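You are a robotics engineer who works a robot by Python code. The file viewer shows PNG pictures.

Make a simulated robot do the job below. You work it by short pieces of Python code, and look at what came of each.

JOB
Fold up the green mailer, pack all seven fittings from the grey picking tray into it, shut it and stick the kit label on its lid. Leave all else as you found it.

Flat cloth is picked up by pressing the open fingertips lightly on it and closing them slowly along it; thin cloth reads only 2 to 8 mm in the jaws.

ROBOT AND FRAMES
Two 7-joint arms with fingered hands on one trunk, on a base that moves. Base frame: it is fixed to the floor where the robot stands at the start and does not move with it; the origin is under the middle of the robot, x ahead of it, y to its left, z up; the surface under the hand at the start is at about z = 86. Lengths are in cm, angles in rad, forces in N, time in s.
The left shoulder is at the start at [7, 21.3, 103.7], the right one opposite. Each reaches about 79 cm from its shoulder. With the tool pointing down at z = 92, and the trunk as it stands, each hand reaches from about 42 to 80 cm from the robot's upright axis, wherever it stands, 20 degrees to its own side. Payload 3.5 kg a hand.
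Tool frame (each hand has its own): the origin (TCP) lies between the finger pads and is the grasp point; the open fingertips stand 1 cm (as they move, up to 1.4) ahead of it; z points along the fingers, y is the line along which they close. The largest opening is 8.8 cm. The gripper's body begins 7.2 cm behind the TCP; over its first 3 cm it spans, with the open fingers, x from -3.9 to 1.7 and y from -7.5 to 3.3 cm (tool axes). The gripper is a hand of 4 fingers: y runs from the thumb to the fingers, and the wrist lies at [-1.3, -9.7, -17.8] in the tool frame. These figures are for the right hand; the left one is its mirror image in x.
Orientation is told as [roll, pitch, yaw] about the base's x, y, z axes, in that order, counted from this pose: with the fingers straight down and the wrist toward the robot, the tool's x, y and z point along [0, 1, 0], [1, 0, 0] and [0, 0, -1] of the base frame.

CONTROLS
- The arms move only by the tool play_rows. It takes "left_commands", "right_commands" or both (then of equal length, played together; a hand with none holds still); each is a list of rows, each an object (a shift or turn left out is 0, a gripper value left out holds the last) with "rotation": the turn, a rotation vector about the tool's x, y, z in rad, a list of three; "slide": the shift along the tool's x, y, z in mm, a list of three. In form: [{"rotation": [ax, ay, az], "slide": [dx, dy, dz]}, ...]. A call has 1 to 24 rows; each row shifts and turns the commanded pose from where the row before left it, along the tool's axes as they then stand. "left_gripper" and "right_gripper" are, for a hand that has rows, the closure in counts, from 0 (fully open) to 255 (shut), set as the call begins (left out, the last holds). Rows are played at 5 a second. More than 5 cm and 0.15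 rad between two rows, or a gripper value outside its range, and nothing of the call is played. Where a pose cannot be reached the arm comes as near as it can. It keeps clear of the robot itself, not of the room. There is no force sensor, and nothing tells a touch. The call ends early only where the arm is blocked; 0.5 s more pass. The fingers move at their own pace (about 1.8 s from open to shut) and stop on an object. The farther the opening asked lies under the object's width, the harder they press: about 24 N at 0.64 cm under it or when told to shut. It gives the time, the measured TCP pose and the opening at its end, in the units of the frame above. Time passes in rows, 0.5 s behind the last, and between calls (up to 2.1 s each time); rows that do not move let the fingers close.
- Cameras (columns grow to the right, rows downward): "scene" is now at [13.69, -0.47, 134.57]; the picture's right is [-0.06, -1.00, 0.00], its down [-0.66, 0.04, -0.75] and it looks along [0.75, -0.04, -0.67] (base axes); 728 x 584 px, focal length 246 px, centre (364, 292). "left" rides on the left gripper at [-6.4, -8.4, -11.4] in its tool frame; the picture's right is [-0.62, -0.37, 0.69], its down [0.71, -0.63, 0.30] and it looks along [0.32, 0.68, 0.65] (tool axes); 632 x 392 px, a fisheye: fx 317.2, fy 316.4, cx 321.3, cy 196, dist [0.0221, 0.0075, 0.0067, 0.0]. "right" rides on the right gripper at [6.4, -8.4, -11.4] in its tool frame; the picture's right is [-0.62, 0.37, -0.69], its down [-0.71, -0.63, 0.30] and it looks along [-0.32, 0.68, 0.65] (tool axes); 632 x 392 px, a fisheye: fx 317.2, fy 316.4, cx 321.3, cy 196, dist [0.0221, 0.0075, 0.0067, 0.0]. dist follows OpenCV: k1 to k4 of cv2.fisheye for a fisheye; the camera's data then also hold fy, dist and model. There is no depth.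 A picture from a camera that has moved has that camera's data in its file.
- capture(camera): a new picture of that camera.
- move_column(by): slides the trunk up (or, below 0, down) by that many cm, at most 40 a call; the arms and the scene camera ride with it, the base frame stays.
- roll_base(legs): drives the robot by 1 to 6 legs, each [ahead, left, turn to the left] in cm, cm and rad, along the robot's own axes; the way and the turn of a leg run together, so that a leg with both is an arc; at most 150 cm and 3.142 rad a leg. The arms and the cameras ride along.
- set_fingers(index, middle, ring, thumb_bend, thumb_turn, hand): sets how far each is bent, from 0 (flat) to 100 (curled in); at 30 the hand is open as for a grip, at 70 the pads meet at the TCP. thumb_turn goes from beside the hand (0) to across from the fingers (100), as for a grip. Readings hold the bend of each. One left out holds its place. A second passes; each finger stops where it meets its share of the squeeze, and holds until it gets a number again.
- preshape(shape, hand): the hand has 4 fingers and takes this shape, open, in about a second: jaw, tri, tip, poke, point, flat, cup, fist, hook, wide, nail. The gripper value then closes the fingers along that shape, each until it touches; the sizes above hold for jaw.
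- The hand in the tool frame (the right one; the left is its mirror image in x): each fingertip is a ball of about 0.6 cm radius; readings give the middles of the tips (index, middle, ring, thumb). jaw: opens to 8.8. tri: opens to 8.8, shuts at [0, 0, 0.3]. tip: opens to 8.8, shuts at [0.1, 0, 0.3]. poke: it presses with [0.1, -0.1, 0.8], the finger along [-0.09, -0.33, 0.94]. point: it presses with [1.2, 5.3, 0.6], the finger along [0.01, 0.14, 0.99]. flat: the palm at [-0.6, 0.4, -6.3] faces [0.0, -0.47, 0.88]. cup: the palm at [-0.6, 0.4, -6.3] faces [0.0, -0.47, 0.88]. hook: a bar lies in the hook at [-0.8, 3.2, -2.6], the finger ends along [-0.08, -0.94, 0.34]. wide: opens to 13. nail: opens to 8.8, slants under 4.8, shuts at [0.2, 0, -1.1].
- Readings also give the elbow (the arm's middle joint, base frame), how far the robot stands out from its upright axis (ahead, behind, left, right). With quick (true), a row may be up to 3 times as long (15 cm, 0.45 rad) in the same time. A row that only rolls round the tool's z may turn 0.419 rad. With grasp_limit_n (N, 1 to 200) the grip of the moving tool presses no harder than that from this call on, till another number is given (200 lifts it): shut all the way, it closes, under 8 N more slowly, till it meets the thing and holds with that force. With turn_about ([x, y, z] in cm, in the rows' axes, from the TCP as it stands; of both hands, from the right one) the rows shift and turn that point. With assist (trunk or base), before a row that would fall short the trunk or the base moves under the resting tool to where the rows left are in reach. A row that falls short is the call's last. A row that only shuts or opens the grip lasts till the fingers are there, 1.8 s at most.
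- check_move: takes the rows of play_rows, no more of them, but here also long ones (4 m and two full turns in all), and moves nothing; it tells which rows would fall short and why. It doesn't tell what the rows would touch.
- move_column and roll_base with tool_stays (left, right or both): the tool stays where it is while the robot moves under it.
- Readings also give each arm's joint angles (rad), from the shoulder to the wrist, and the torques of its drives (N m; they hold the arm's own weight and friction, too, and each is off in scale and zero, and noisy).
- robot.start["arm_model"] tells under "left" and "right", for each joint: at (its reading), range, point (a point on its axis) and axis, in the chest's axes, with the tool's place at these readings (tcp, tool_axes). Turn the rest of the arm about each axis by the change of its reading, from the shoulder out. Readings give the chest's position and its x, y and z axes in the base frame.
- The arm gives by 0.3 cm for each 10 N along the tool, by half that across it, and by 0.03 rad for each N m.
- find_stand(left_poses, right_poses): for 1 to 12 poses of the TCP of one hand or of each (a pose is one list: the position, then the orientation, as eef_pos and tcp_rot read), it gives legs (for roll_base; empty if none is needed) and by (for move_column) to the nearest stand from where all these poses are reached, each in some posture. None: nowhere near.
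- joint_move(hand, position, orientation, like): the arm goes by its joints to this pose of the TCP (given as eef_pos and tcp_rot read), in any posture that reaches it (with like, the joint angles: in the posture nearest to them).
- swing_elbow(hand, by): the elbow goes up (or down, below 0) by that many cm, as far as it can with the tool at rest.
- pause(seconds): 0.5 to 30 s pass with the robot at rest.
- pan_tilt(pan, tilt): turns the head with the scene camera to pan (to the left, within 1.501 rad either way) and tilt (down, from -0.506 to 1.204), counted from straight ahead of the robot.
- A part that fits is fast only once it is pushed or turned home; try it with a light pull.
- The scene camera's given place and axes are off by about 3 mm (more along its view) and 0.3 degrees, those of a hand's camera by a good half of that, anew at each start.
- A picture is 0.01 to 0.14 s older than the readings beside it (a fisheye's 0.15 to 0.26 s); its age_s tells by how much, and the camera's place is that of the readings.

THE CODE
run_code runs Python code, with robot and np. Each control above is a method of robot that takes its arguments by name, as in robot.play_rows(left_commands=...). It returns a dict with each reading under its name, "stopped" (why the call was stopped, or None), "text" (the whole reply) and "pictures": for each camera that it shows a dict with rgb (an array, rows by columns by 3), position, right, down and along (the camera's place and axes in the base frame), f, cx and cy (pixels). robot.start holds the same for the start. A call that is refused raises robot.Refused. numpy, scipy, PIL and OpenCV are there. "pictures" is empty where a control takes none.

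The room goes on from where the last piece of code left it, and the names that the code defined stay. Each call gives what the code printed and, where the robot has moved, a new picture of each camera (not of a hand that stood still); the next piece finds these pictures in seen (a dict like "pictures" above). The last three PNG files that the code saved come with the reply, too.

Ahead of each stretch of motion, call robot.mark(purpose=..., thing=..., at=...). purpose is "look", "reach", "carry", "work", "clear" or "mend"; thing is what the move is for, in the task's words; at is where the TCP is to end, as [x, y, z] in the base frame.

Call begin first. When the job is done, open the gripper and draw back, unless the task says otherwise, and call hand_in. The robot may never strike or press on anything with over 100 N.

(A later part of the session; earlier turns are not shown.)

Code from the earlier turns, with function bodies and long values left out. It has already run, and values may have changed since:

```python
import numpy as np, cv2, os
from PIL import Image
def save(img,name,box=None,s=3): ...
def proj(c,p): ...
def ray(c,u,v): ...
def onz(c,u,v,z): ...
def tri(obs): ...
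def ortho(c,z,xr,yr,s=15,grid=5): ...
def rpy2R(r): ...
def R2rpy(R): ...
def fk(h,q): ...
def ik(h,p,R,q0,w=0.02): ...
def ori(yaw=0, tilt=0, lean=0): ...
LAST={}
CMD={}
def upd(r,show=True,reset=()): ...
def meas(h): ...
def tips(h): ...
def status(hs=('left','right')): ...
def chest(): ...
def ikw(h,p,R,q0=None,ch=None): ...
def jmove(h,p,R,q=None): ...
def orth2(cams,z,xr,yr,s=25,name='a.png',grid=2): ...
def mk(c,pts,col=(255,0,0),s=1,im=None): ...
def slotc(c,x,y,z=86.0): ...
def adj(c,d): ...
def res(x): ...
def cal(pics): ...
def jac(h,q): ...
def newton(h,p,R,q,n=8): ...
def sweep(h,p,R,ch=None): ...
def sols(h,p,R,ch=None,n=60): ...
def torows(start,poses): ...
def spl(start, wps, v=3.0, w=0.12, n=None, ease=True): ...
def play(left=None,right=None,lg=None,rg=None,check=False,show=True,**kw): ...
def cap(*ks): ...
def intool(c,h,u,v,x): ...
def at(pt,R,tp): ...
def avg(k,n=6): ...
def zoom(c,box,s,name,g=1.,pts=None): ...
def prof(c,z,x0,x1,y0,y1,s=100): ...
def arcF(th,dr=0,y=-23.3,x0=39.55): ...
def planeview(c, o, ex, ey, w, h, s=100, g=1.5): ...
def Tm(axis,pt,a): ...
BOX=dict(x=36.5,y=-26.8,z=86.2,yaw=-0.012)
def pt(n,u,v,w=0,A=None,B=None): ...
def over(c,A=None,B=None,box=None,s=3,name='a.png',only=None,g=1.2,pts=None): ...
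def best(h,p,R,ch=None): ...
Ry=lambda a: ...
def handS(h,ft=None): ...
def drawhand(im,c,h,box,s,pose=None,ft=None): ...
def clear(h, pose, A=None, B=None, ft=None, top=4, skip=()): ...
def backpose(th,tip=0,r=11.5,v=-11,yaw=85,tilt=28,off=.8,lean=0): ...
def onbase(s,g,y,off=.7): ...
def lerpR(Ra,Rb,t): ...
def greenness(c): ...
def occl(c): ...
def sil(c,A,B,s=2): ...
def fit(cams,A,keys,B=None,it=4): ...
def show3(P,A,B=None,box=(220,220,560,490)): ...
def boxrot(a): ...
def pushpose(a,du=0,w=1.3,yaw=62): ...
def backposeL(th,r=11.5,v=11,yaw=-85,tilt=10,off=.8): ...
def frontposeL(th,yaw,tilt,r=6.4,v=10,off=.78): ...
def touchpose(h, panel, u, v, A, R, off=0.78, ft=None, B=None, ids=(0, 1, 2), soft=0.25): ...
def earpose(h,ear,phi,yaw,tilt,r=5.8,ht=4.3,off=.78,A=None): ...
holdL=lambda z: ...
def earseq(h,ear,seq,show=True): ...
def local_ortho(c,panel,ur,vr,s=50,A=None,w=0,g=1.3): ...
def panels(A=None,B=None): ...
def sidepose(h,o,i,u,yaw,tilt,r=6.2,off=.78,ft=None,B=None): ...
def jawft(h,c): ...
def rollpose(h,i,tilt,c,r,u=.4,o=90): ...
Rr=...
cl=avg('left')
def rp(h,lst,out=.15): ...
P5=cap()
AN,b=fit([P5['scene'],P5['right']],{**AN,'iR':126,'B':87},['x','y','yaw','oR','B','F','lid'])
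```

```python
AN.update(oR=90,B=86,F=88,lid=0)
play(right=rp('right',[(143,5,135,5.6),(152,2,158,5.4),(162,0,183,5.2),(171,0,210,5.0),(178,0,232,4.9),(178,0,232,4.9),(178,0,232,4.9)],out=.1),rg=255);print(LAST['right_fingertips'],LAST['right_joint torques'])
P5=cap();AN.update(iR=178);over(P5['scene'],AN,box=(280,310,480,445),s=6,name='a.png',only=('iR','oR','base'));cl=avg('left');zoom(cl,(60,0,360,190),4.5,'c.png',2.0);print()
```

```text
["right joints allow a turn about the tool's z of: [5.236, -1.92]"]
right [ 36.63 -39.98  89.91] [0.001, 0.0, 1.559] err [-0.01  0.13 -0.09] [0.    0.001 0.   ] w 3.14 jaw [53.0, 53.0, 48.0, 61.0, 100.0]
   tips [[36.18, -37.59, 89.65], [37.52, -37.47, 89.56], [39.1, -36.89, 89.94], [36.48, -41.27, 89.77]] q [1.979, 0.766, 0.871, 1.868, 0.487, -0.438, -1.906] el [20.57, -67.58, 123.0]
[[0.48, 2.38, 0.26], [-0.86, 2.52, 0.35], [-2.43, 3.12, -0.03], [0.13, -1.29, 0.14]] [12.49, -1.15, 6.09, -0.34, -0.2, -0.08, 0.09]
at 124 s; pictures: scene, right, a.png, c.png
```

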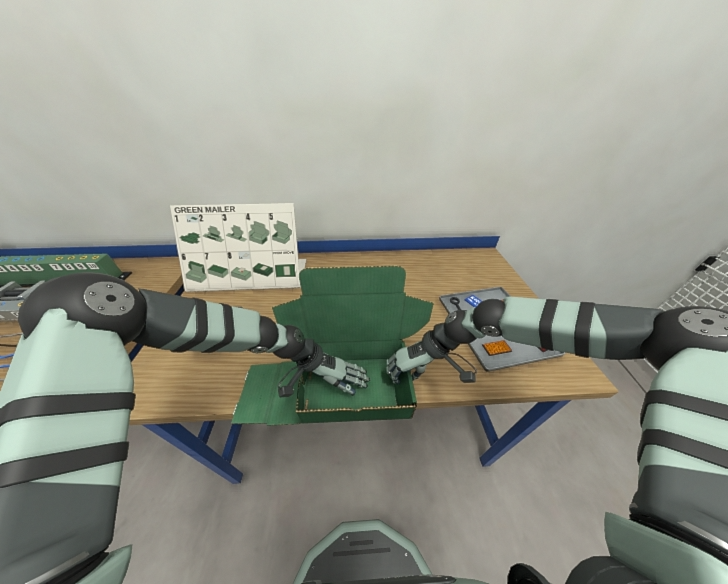

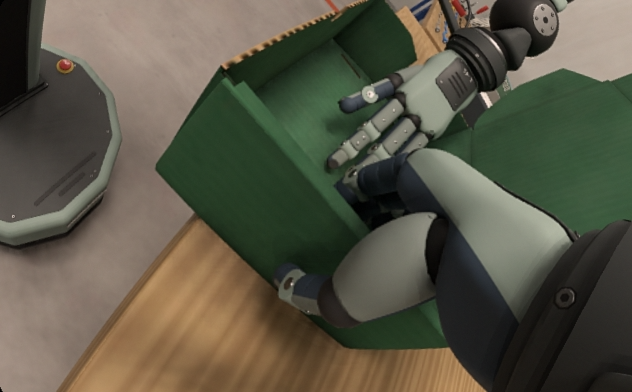

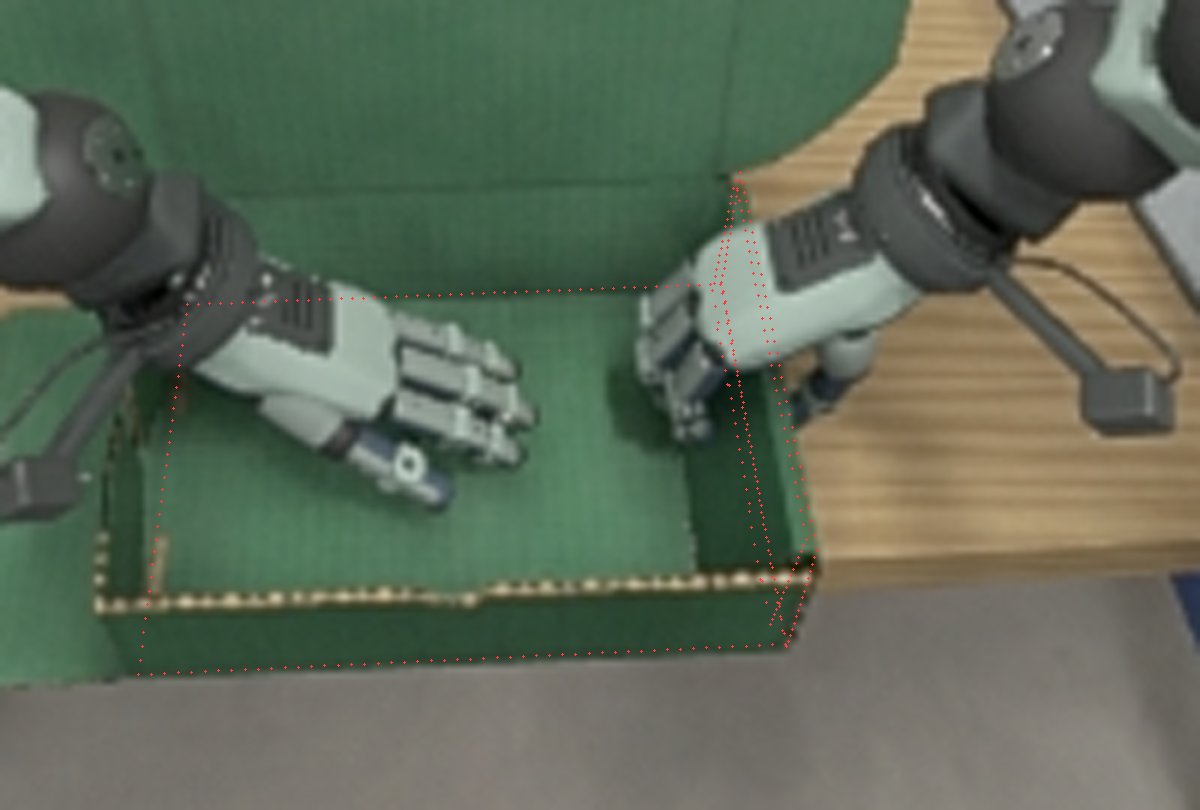

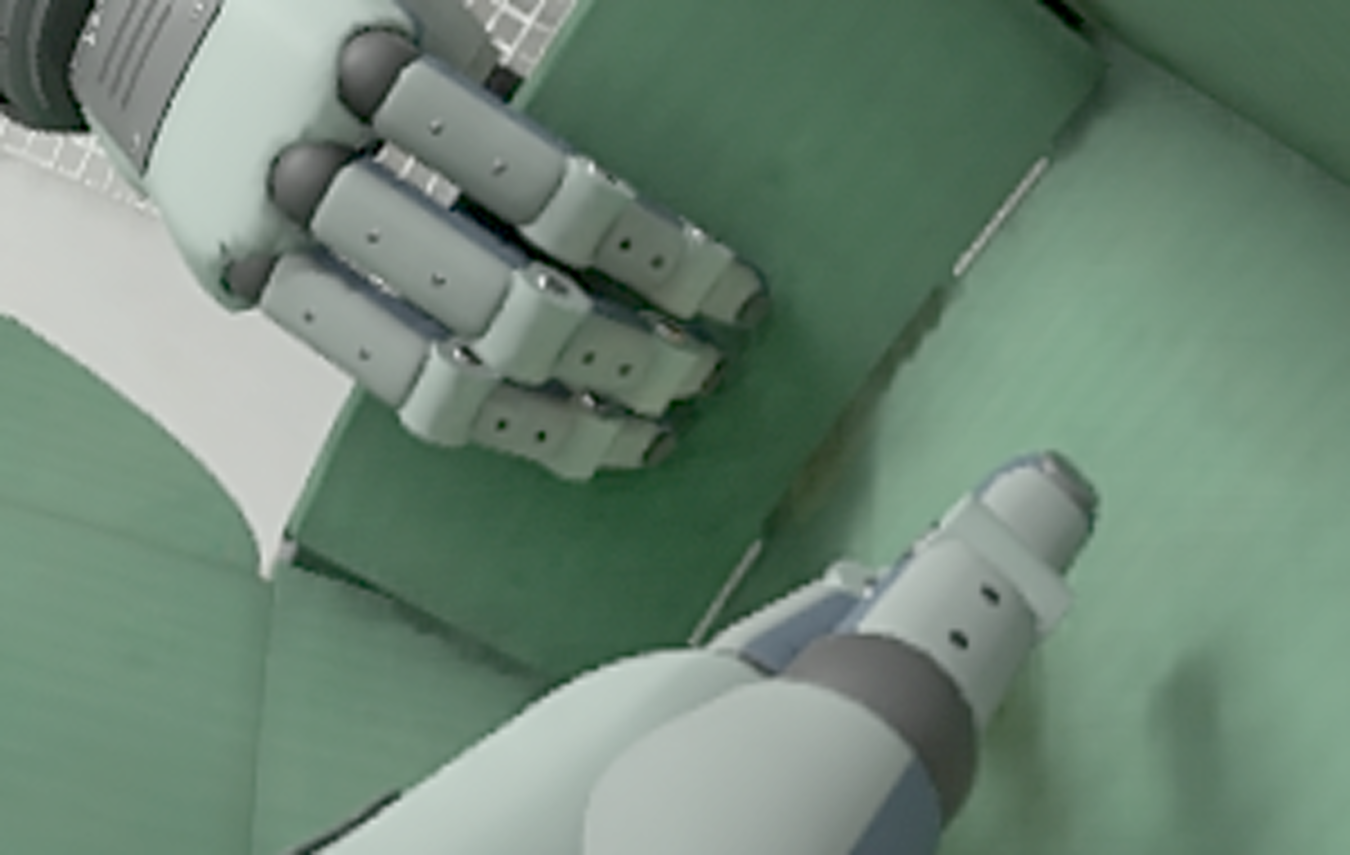

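```python
import inspect
c=cap('scene','left','right')
status()
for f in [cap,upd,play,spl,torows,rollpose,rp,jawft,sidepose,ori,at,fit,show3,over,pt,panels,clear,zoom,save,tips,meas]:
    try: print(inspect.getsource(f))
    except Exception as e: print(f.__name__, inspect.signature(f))
print(AN,BOX)
```

```text
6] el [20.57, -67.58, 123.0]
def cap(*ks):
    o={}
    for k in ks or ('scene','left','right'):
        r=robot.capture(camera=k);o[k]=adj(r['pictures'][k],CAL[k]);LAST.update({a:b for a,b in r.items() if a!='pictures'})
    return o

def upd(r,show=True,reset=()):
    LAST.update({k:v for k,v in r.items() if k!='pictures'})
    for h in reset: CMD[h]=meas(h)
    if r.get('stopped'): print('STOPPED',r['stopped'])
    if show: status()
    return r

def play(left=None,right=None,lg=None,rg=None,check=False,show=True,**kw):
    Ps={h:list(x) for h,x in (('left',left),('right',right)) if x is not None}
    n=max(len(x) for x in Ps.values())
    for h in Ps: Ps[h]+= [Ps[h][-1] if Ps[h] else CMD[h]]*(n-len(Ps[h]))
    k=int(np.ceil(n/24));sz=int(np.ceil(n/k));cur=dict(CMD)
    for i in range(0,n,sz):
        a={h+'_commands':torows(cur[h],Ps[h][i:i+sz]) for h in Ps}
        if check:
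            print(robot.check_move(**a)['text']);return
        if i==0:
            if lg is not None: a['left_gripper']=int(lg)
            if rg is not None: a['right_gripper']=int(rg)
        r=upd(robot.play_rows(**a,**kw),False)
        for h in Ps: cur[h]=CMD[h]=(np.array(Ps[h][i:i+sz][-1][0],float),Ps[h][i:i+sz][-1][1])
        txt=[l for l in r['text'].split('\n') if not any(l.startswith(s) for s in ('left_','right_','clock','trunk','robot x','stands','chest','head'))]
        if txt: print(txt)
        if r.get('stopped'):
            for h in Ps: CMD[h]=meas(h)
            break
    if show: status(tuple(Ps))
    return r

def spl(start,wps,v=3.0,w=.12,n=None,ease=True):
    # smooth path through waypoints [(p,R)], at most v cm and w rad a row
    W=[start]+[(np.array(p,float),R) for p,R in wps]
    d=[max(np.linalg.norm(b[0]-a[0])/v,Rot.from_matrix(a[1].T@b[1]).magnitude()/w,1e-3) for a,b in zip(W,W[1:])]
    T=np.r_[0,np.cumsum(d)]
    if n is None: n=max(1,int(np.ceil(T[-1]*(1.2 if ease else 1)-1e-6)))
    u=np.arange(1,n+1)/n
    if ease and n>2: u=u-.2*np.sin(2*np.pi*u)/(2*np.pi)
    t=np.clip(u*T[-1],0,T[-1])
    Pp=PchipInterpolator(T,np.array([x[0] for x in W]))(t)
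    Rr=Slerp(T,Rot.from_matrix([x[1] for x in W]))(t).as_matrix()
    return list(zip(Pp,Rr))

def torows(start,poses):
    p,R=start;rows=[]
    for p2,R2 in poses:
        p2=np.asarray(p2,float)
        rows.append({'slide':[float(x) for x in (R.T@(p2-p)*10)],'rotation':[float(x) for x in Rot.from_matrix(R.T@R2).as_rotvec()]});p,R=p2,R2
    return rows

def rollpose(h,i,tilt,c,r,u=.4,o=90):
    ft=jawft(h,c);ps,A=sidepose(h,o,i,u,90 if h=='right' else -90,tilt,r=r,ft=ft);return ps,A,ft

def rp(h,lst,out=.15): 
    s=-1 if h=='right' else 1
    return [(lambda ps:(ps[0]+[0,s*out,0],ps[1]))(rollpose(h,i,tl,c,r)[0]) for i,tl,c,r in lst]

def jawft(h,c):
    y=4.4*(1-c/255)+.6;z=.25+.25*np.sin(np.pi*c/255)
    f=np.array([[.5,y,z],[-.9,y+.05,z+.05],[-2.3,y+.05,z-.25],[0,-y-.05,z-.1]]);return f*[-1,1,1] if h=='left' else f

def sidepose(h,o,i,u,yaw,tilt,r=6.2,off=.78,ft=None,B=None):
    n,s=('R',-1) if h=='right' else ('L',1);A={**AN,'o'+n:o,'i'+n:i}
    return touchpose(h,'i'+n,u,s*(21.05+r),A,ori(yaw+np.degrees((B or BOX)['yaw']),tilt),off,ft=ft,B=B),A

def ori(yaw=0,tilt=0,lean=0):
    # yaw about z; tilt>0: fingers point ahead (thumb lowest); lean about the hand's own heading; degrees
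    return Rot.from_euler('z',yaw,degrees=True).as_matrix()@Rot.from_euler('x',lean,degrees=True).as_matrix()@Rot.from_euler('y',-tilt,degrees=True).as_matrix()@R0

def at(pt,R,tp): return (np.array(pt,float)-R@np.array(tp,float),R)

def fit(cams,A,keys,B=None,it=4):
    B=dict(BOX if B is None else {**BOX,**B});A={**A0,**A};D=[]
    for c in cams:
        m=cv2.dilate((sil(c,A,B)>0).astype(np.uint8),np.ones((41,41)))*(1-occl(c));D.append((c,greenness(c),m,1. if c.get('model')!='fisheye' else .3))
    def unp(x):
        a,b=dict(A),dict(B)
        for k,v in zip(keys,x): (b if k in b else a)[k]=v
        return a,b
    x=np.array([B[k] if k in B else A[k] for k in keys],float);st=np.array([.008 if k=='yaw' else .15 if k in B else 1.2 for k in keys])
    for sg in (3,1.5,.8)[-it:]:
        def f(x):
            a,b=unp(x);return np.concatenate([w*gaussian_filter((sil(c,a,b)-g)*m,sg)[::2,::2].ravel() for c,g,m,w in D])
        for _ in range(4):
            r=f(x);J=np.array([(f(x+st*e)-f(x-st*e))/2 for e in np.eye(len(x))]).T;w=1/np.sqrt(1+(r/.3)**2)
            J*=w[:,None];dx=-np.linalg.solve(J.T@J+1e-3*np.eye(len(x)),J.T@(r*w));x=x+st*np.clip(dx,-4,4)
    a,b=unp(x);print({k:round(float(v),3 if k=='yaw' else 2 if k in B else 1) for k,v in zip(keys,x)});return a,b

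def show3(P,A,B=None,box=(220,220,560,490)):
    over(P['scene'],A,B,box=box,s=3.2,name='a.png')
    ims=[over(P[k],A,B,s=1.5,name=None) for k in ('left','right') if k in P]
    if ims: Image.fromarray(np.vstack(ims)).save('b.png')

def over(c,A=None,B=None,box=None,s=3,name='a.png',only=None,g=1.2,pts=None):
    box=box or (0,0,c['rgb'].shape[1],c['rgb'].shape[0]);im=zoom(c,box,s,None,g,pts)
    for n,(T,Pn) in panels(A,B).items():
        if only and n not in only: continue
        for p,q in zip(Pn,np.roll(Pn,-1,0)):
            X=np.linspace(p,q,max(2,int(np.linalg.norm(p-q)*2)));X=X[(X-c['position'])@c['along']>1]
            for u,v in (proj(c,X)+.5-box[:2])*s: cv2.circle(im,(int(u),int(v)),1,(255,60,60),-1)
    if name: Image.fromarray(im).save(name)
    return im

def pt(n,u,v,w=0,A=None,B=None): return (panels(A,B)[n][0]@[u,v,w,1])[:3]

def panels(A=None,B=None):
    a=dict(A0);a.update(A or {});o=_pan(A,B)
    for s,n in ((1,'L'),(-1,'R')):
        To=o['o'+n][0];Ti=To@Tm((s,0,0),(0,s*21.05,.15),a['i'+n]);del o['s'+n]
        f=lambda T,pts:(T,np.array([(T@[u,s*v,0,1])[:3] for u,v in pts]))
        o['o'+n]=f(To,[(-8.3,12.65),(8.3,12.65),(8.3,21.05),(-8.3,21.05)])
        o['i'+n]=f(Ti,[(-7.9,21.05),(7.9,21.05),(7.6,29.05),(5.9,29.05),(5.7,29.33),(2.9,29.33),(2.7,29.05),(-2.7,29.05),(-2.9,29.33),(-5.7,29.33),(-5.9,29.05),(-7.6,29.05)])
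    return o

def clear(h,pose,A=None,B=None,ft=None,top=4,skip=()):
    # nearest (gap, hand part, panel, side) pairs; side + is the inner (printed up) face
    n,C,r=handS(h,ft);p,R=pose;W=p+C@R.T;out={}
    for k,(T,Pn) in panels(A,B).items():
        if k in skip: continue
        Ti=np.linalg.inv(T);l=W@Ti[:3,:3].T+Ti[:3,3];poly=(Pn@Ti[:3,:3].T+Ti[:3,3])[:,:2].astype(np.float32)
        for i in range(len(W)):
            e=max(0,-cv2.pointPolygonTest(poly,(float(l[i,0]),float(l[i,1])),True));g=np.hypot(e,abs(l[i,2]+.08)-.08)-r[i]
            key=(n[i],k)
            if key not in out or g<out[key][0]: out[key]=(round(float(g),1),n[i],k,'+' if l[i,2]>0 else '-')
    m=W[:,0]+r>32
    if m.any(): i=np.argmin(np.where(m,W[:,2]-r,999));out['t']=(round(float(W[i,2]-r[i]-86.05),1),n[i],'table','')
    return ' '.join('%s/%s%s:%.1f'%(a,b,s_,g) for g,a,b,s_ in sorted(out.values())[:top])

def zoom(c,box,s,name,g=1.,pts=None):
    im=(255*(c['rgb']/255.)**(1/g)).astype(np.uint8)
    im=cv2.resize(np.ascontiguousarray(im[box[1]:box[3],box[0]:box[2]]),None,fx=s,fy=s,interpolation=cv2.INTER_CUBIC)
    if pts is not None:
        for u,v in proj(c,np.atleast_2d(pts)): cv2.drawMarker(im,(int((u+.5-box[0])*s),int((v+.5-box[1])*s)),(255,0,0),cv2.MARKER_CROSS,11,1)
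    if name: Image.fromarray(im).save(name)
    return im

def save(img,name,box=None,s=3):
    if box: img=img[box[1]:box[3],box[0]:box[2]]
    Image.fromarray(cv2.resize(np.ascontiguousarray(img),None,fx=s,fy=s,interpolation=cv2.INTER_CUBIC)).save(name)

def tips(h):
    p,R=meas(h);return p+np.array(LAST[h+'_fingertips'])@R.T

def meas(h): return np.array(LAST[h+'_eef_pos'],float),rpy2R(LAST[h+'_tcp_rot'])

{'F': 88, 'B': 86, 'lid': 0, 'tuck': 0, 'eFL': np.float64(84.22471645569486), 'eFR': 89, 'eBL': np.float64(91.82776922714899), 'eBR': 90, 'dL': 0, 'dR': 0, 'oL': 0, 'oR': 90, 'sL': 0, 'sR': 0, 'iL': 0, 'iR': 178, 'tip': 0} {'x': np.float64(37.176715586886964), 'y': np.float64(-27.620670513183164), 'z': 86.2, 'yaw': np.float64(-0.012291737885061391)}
at 124 s; pictures: none, as the robot has not moved
```

```python
status()
A={**AN,'iR':158}
show3(c,A)
ims=[zoom(c[k],(0,0,632,392),1.6,None,1.3) for k in ('left','right')]
Image.fromarray(np.vstack(ims)).save('c.png')
print(LAST['right_fingertips'],tips('right'),tips('left'))
print({k:v for k,v in LAST.items() if 'right' in k})
```

```text
left [ 37.52 -21.56  85.75] [0.008, 0.09, -1.543] err [-0.   -0.46  0.46] [-0.032 -0.009  0.006] w 0.01 flat [0.0, 0.0, 0.0, 70.0, 0.0]
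   tips [[36.76, -29.78, 86.98], [38.65, -30.51, 86.54], [40.55, -29.88, 87.05], [34.19, -26.81, 89.32]] q [2.063, 0.286, 0.497, 1.789, 0.014, -0.321, -1.553] el [25.14, 0.73, 126.92]
right [ 36.63 -39.98  89.91] [0.001, 0.0, 1.559] err [-0.01  0.13 -0.09] [0.    0.001 0.   ] w 3.14 jaw [53.0, 53.0, 48.0, 61.0, 100.0]
   tips [[36.18, -37.59, 89.65], [37.52, -37.47, 89.56], [39.1, -36.89, 89.94], [36.48, -41.27, 89.77]] q [1.979, 0.766, 0.871, 1.868, 0.487, -0.438, -1.906] el [20.57, -67.58, 123.0]
[[0.48, 2.38, 0.26], [-0.86, 2.52, 0.35], [-2.43, 3.12, -0.03], [0.13, -1.29, 0.14]] [[ 36.17784826 -37.59450042  89.65048013]
 [ 37.51931581 -37.4703158   89.55914018]
 [ 39.0966634  -36.88888183  89.93756999]
 [ 36.48465221 -41.26837511  89.77013007]] [[ 36.76237957 -29.77800804  86.98071327]
 [ 38.64642614 -30.50979376  86.54338255]
 [ 40.54608012 -29.88018906  87.0526101 ]
 [ 34.19224153 -26.80656995  89.32375535]]
{'right_eef_pos': [36.63, -39.98, 89.91], 'right_tcp_rot': [0.001, 0.0, 1.559], 'right_grip_width': 3.14, 'right_shape': 'jaw', 'right_bend': [53.0, 53.0, 48.0, 61.0, 100.0], 'right_fingertips': [[0.48, 2.38, 0.26], [-0.86, 2.52, 0.35], [-2.43, 3.12, -0.03], [0.13, -1.29, 0.14]], 'right_joint angles': [1.979, 0.766, 0.871, 1.868, 0.487, -0.438, -1.906], 'right_joint torques': [12.49, -1.15, 6.09, -0.34, -0.2, -0.08, 0.09], 'right_elbow': [20.57, -67.58, 123.0], "right joints allow a turn about the tool's z of": [5.236, -1.92]}
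at 124 s; pictures: a.png, b.png, c.png
```

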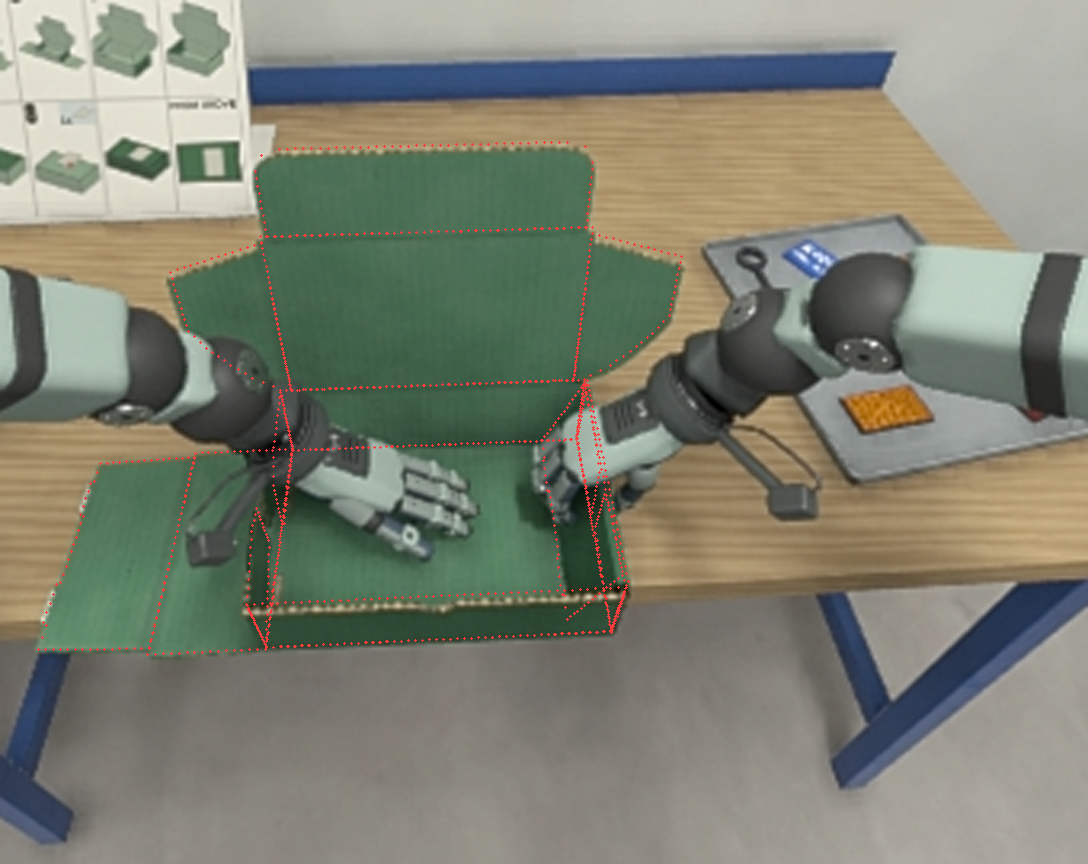

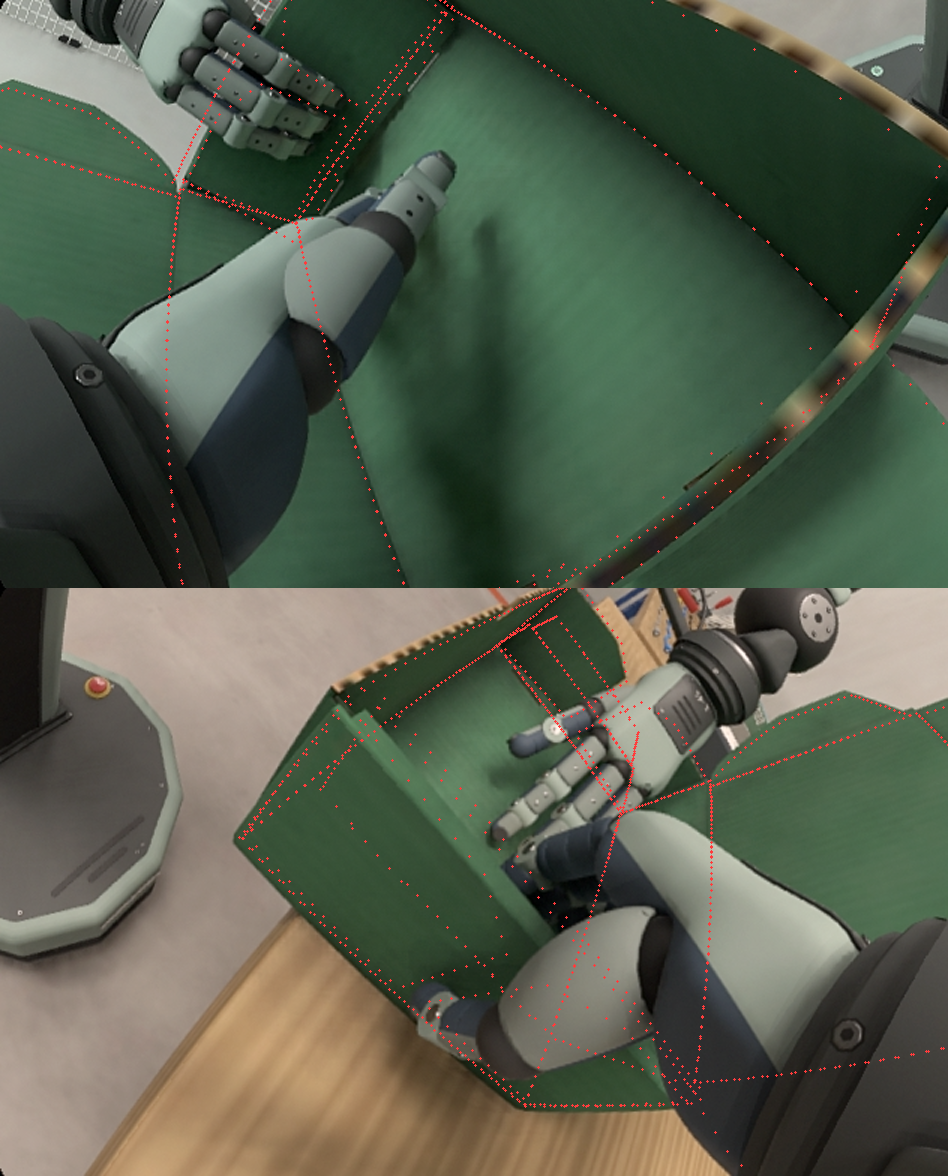

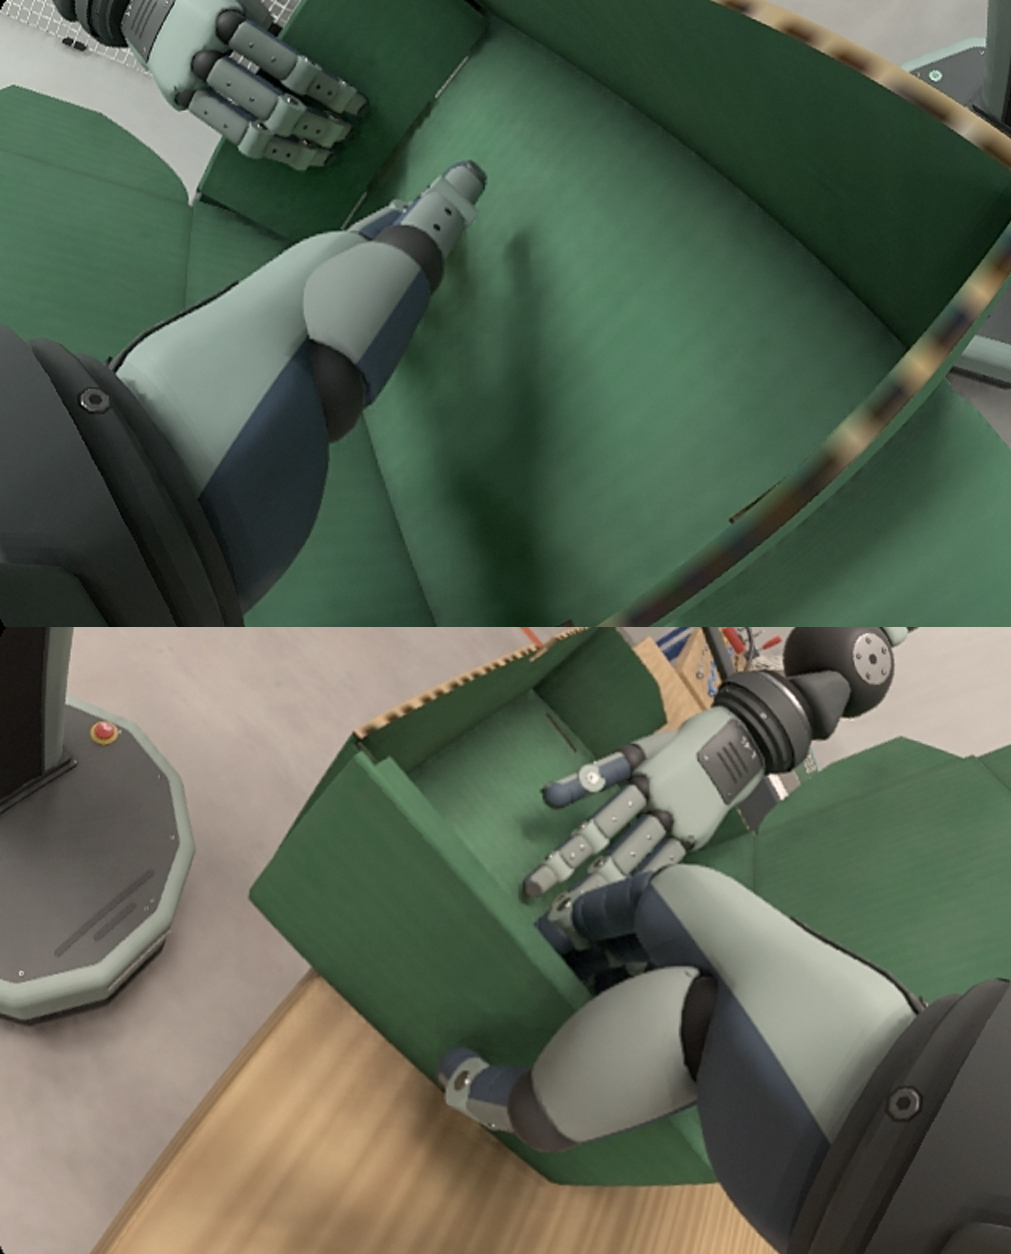

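```python
p,R=CMD['right']
robot.mark(purpose='work',thing='mailer right side wall',at=[float(x) for x in p+[0,0,-.6]])
r=play(right=[(p+[0,0,-.2*k],R) for k in (1,2,3,3,3)],rg=255)
print(LAST['right_fingertips'],LAST['right_joint torques'])
c=cap()
ims=[zoom(c[k],(0,0,632,392),1.6,None,1.3) for k in ('left','right')]
Image.fromarray(np.vstack(ims)).save('c.png')
```

```text
["right joints allow a turn about the tool's z of: [5.236, -1.92]"]
right [ 36.67 -39.81  89.77] [-0.003, -0.008, 1.562] err [0.03 0.3  0.37] [ 0.008 -0.003  0.003] w 2.54 jaw [57.0, 57.0, 58.0, 62.0, 100.0]
   tips [[36.18, -37.87, 89.48], [37.7, -37.69, 89.5], [39.0, -37.79, 89.84], [36.57, -40.81, 89.83]] q [1.95, 0.775, 0.901, 1.861, 0.499, -0.433, -1.923] el [20.68, -67.74, 122.63]
[[0.51, 1.93, 0.3], [-1.01, 2.13, 0.29], [-2.31, 2.04, -0.05], [0.09, -1.0, -0.07]] [8.93, -0.98, 3.13, -0.53, 0.66, 0.53, -0.03]
at 126 s; pictures: scene, right, c.png
```

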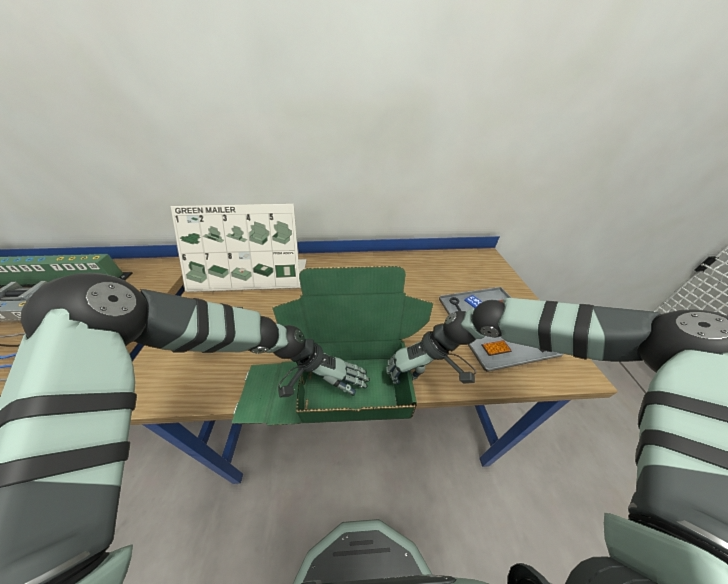

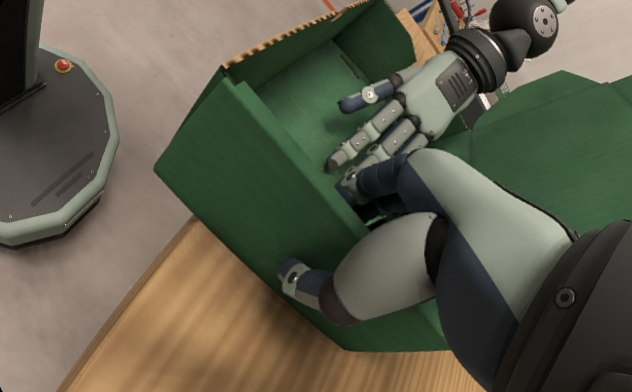

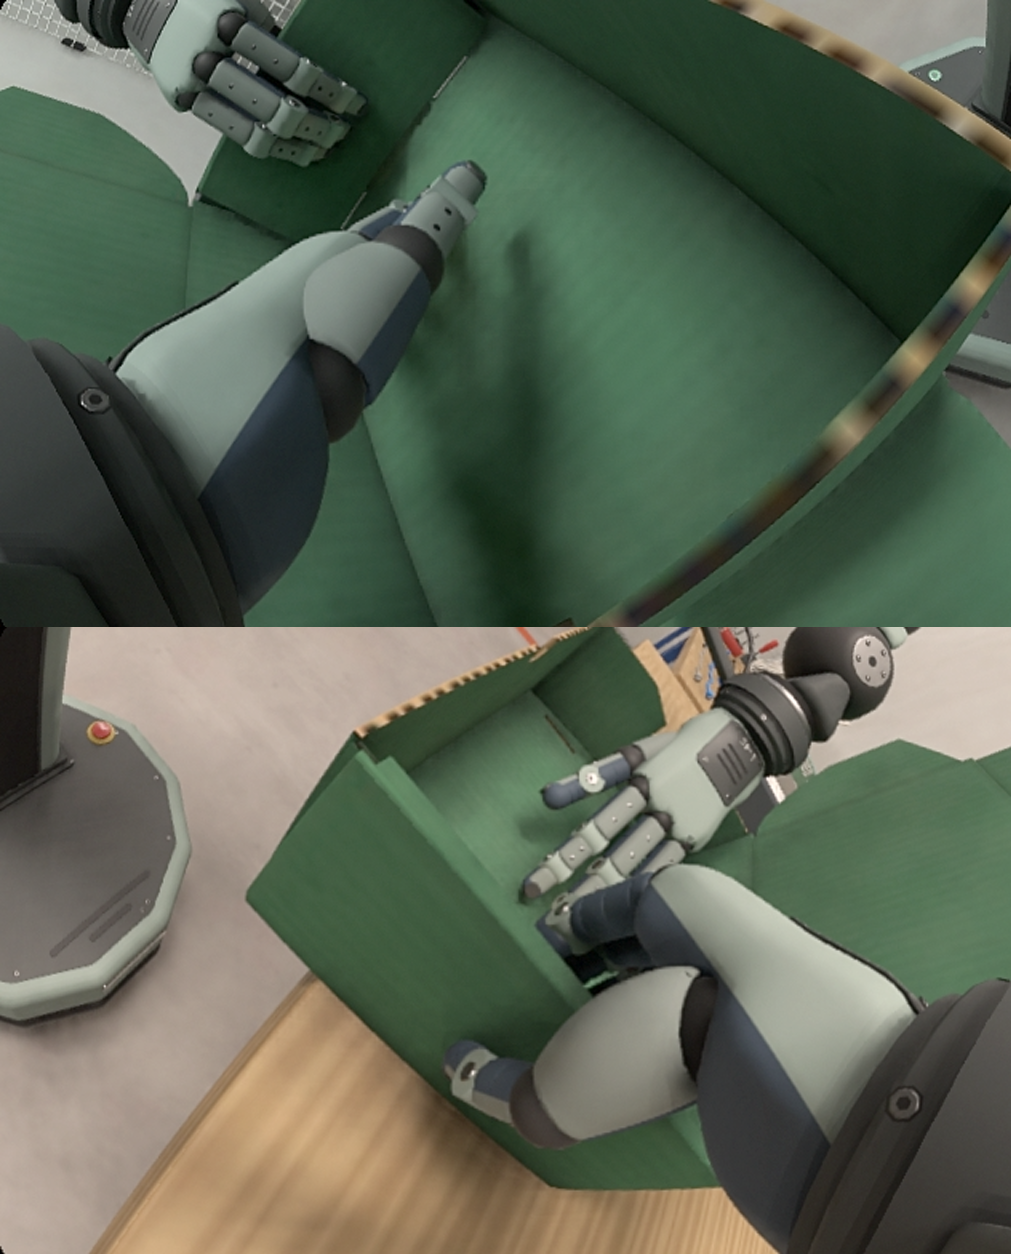

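```python
ca=avg('left')
print(type(ca))
ca=ca if isinstance(ca,dict) else c['left']
zoom(ca,(170,0,330,160),6,'a.png',1.8)
zoom(avg('scene'),(350,340,450,430),9,'b.png',1.6)
zoom(avg('right'),(140,30,400,260),4,'c.png',1.6)
```

```text
<class 'dict'>
at 126 s; pictures: a.png, b.png, c.png
```

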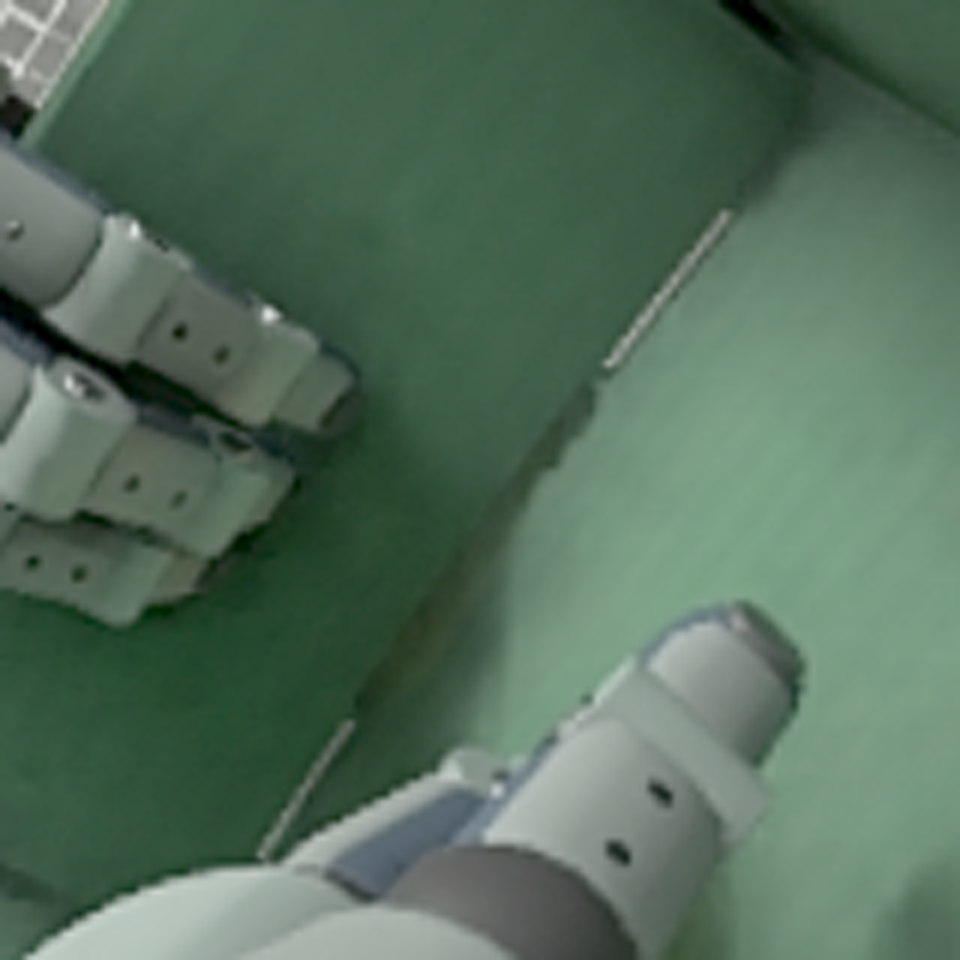

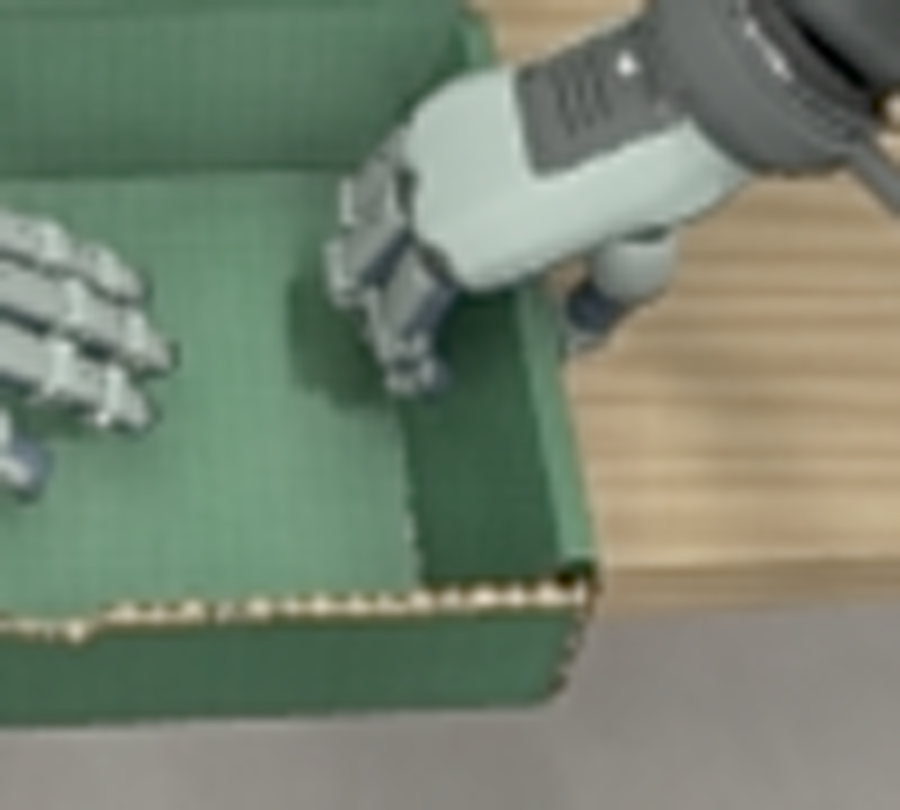

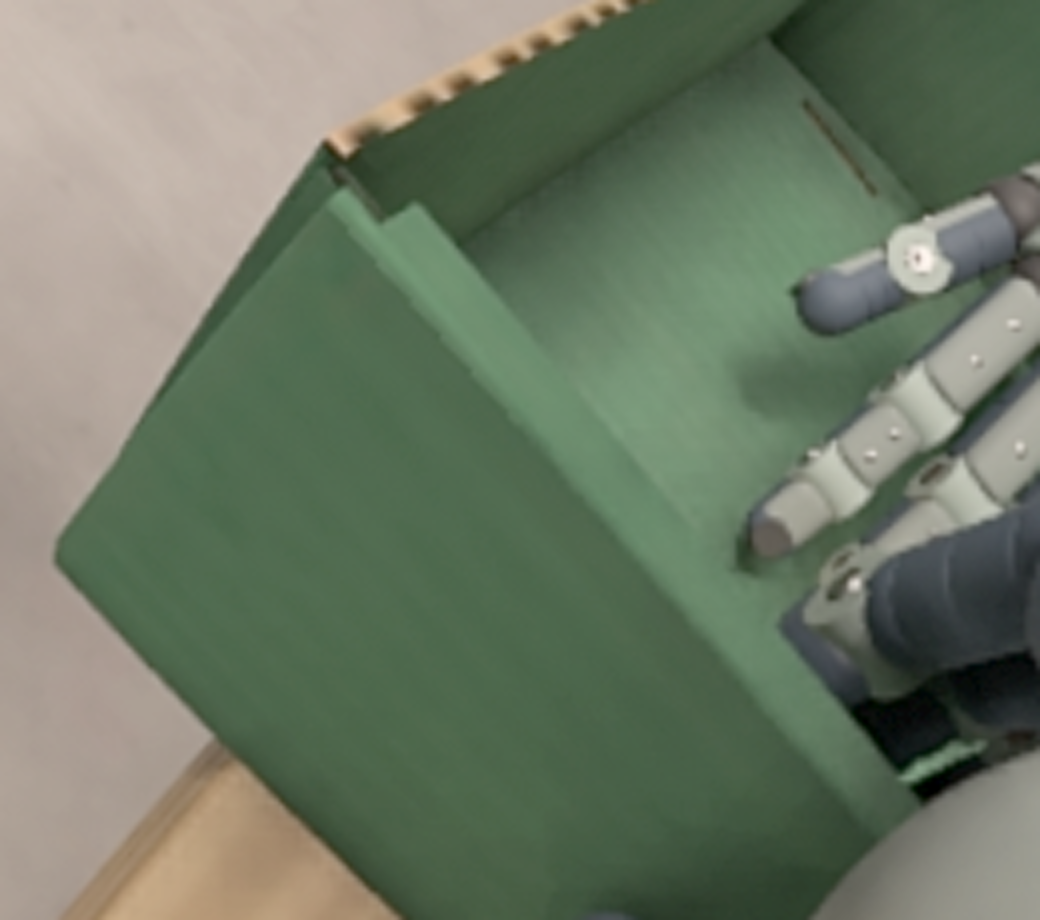

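```python
for px in [(170+730/6,212/6),(170+608/6,368/6),(170+352/6,720/6),(170+263/6,856/6),(170+805/6,75/6)]:
    print(onz(ca,px,86.3) if True else 0)
```

```text
Traceback (most recent call last):
  File "code76", line 2, in <module>
    print(onz(ca,px,86.3) if True else 0)
          ~~~^^^^^^^^^^^^
TypeError: onz() missing 1 required positional argument: 'z'
at 126 s; pictures: none, as the robot has not moved
```

```python
for px in [(170+730/6,212/6),(170+608/6,368/6),(170+352/6,720/6),(170+263/6,856/6),(170+805/6,75/6)]:
    print(onz(ca,px[0]-.5,px[1]-.5,86.3))
cs=avg('scene')
for px in [(420,580),(410,520),(402,430)]:
    print(onz(cs,350+px[0]/9-.5,340+px[1]/9-.5,86.3))
print(pt('base',0,-12.2,0) if 'base' in panels() else list(panels()))
```

```text
[ 31.24455792 -37.59215398  86.3       ]
[ 33.88337169 -37.61655374  86.3       ]
[ 40.06346316 -37.71636496  86.3       ]
[ 42.58347129 -37.68309214  86.3       ]
[ 29.16256319 -38.44107375  86.3       ]
[ 31.93392755 -37.24387351  86.3       ]
[ 33.59602347 -37.22356049  86.3       ]
[ 36.21029052 -37.39180555  86.3       ]
[ 37.02676016 -39.8197489   86.2       ]
at 126 s; pictures: none, as the robot has not moved
```

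```python
p,R=CMD['right']
robot.mark(purpose='work',thing='mailer right side wall',at=[float(x) for x in p+[0,0,.6]])
r=play(right=[(p+[0,0,.3*k],R) for k in (1,2,2,2,2)],rg=255,grasp_limit_n=200)
print(LAST['right_fingertips'],LAST['right_joint torques'])
c=cap()
zoom(avg('left'),(170,0,330,160),5,'a.png',1.8)
zoom(avg('scene'),(280,320,450,440),6,'b.png',1.6)
```

```text
["right joints allow a turn about the tool's z of: [5.236, -1.92]"]
right [ 36.57 -40.05  89.98] [0.001, -0.004, 1.561] err [-0.07  0.06 -0.02] [0.004 0.001 0.002] w 2.35 jaw [57.0, 57.0, 58.0, 63.0, 100.0]
   tips [[36.08, -38.11, 89.69], [37.49, -37.92, 89.65], [38.9, -38.03, 90.04], [36.4, -40.9, 89.96]] q [1.958, 0.775, 0.901, 1.866, 0.506, -0.435, -1.918] el [20.7, -67.6, 122.67]
[[0.51, 1.93, 0.3], [-0.9, 2.14, 0.34], [-2.31, 2.04, -0.05], [0.16, -0.85, 0.02]] [12.3, -0.1, 5.78, -0.55, -0.01, 0.03, 0.11]
at 127 s; pictures: scene, a.png, b.png
```

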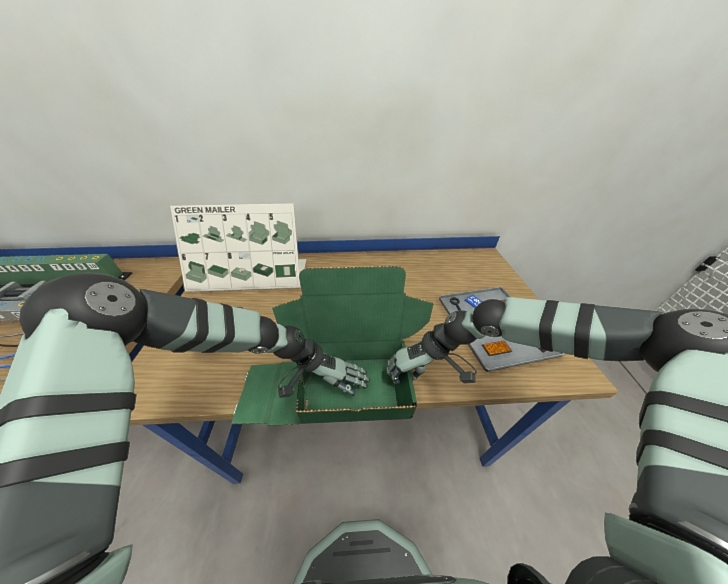

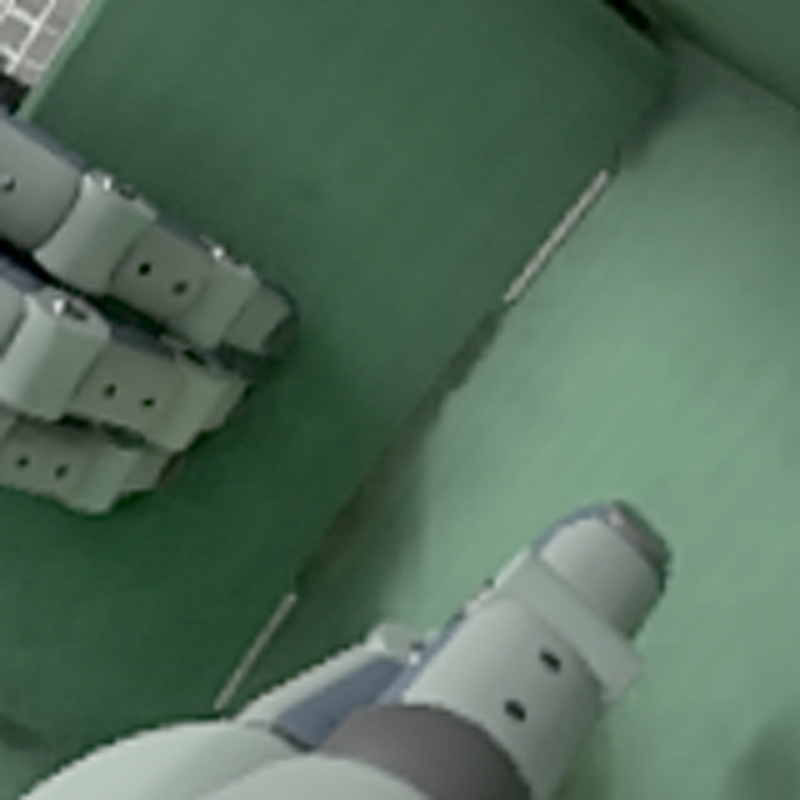

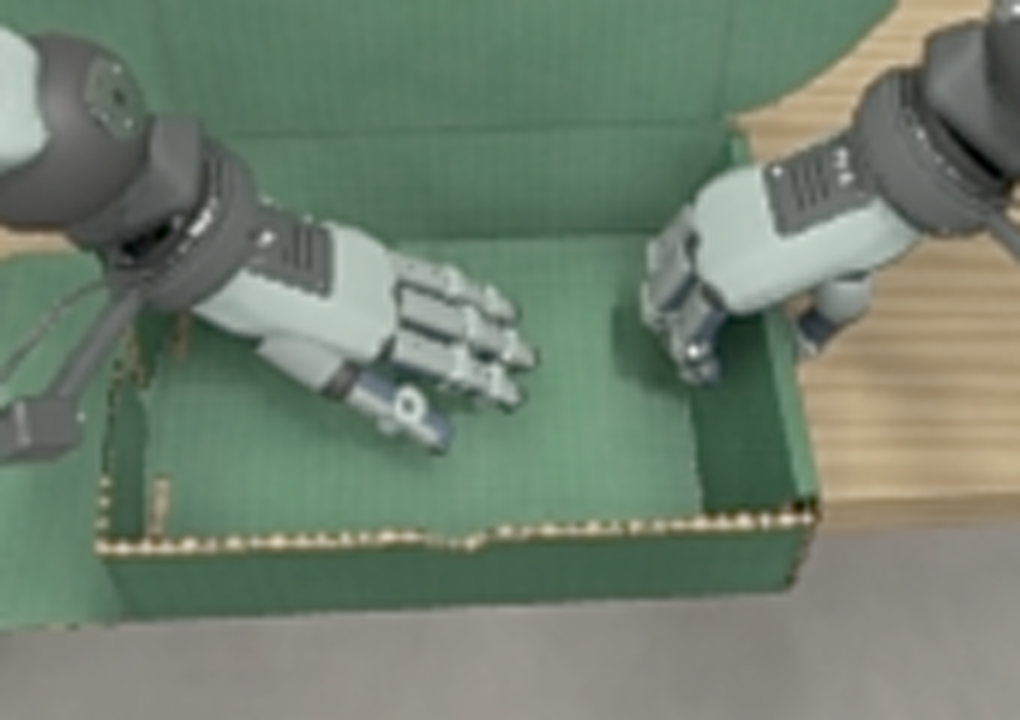

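```python
robot.mark(purpose='work',thing='mailer right side wall',at=[float(x) for x in CMD['right'][0]])
r=upd(robot.set_fingers(index=75,middle=75,ring=75,hand='right'))
print(r['text'])
c=cap()
zoom(avg('left'),(170,0,330,160),5,'a.png',1.8)
zoom(avg('scene'),(280,320,450,440),6,'b.png',1.6)
```

```text
left [ 37.58 -21.6   85.87] [0.008, 0.09, -1.545] err [ 0.06 -0.5   0.58] [-0.032 -0.009  0.004] w 0.01 flat [0.0, 1.0, 0.0, 70.0, 0.0]
   tips [[36.81, -29.82, 87.1], [38.65, -30.44, 86.68], [40.59, -29.93, 87.17], [34.24, -26.84, 89.44]] q [2.059, 0.284, 0.497, 1.785, 0.012, -0.321, -1.553] el [25.74, 0.56, 126.99]
right [ 36.64 -40.04  90.05] [-0.001, -0.013, 1.565] err [0.   0.07 0.05] [ 0.013 -0.001  0.006] w 1.6 fingers [53.0, 54.0, 56.0, 64.0, 100.0]
   tips [[35.98, -37.82, 89.45], [37.64, -37.94, 89.41], [39.15, -38.13, 89.88], [36.54, -40.91, 89.96]] q [1.958, 0.78, 0.901, 1.866, 0.503, -0.44, -1.923] el [20.87, -68.0, 122.54]
clock: 127.7
left_eef_pos: [37.58, -21.6, 85.87]
left_tcp_rot: [0.008, 0.09, -1.545]
left_grip_width: 0.01
left_shape: flat
left_bend: [0.0, 1.0, 0.0, 70.0, 0.0]
left_fingertips: [[-0.97, 8.05, -1.97], [0.85, 8.76, -1.6], [2.81, 8.25, -2.03], [-3.44, 4.81, -4.05]]
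left_joint angles: [2.059, 0.284, 0.497, 1.785, 0.012, -0.321, -1.553]
left_joint torques: [12.82, -1.61, 1.63, -0.94, 1.2, -0.49, -0.17]
left_elbow: [25.74, 0.56, 126.99]
right_eef_pos: [36.64, -40.04, 90.05]
right_tcp_rot: [-0.001, -0.013, 1.565]
right_grip_width: 1.6
right_shape: fingers
right_bend: [53.0, 54.0, 56.0, 64.0, 100.0]
right_fingertips: [[0.67, 2.21, 0.63], [-0.99, 2.1, 0.67], [-2.5, 1.92, 0.2], [0.1, -0.87, 0.08]]
right_joint angles: [1.958, 0.78, 0.901, 1.866, 0.503, -0.44, -1.923]
right_joint torques: [10.97, -0.72, 4.86, -0.73, 0.17, 0.08, 0.19]
right_elbow: [20.87, -68.0, 122.54]
trunk travel left (down, up): [-72.0, 12.0]
robot x, y, heading: [-8.02, -27.41, -0.002]
stands out: [50.4, 26.5, 35.0, 48.2]
chest position: [-7.71, -27.5, 115.85]
chest axes: [[1.0, -0.0013, -0.0024], [0.0013, 1.0, 0.0005], [0.0024, -0.0005, 1.0]]
head pan, tilt: [-0.058, 0.726]
at 128 s; pictures: scene, right, a.png, b.png
```

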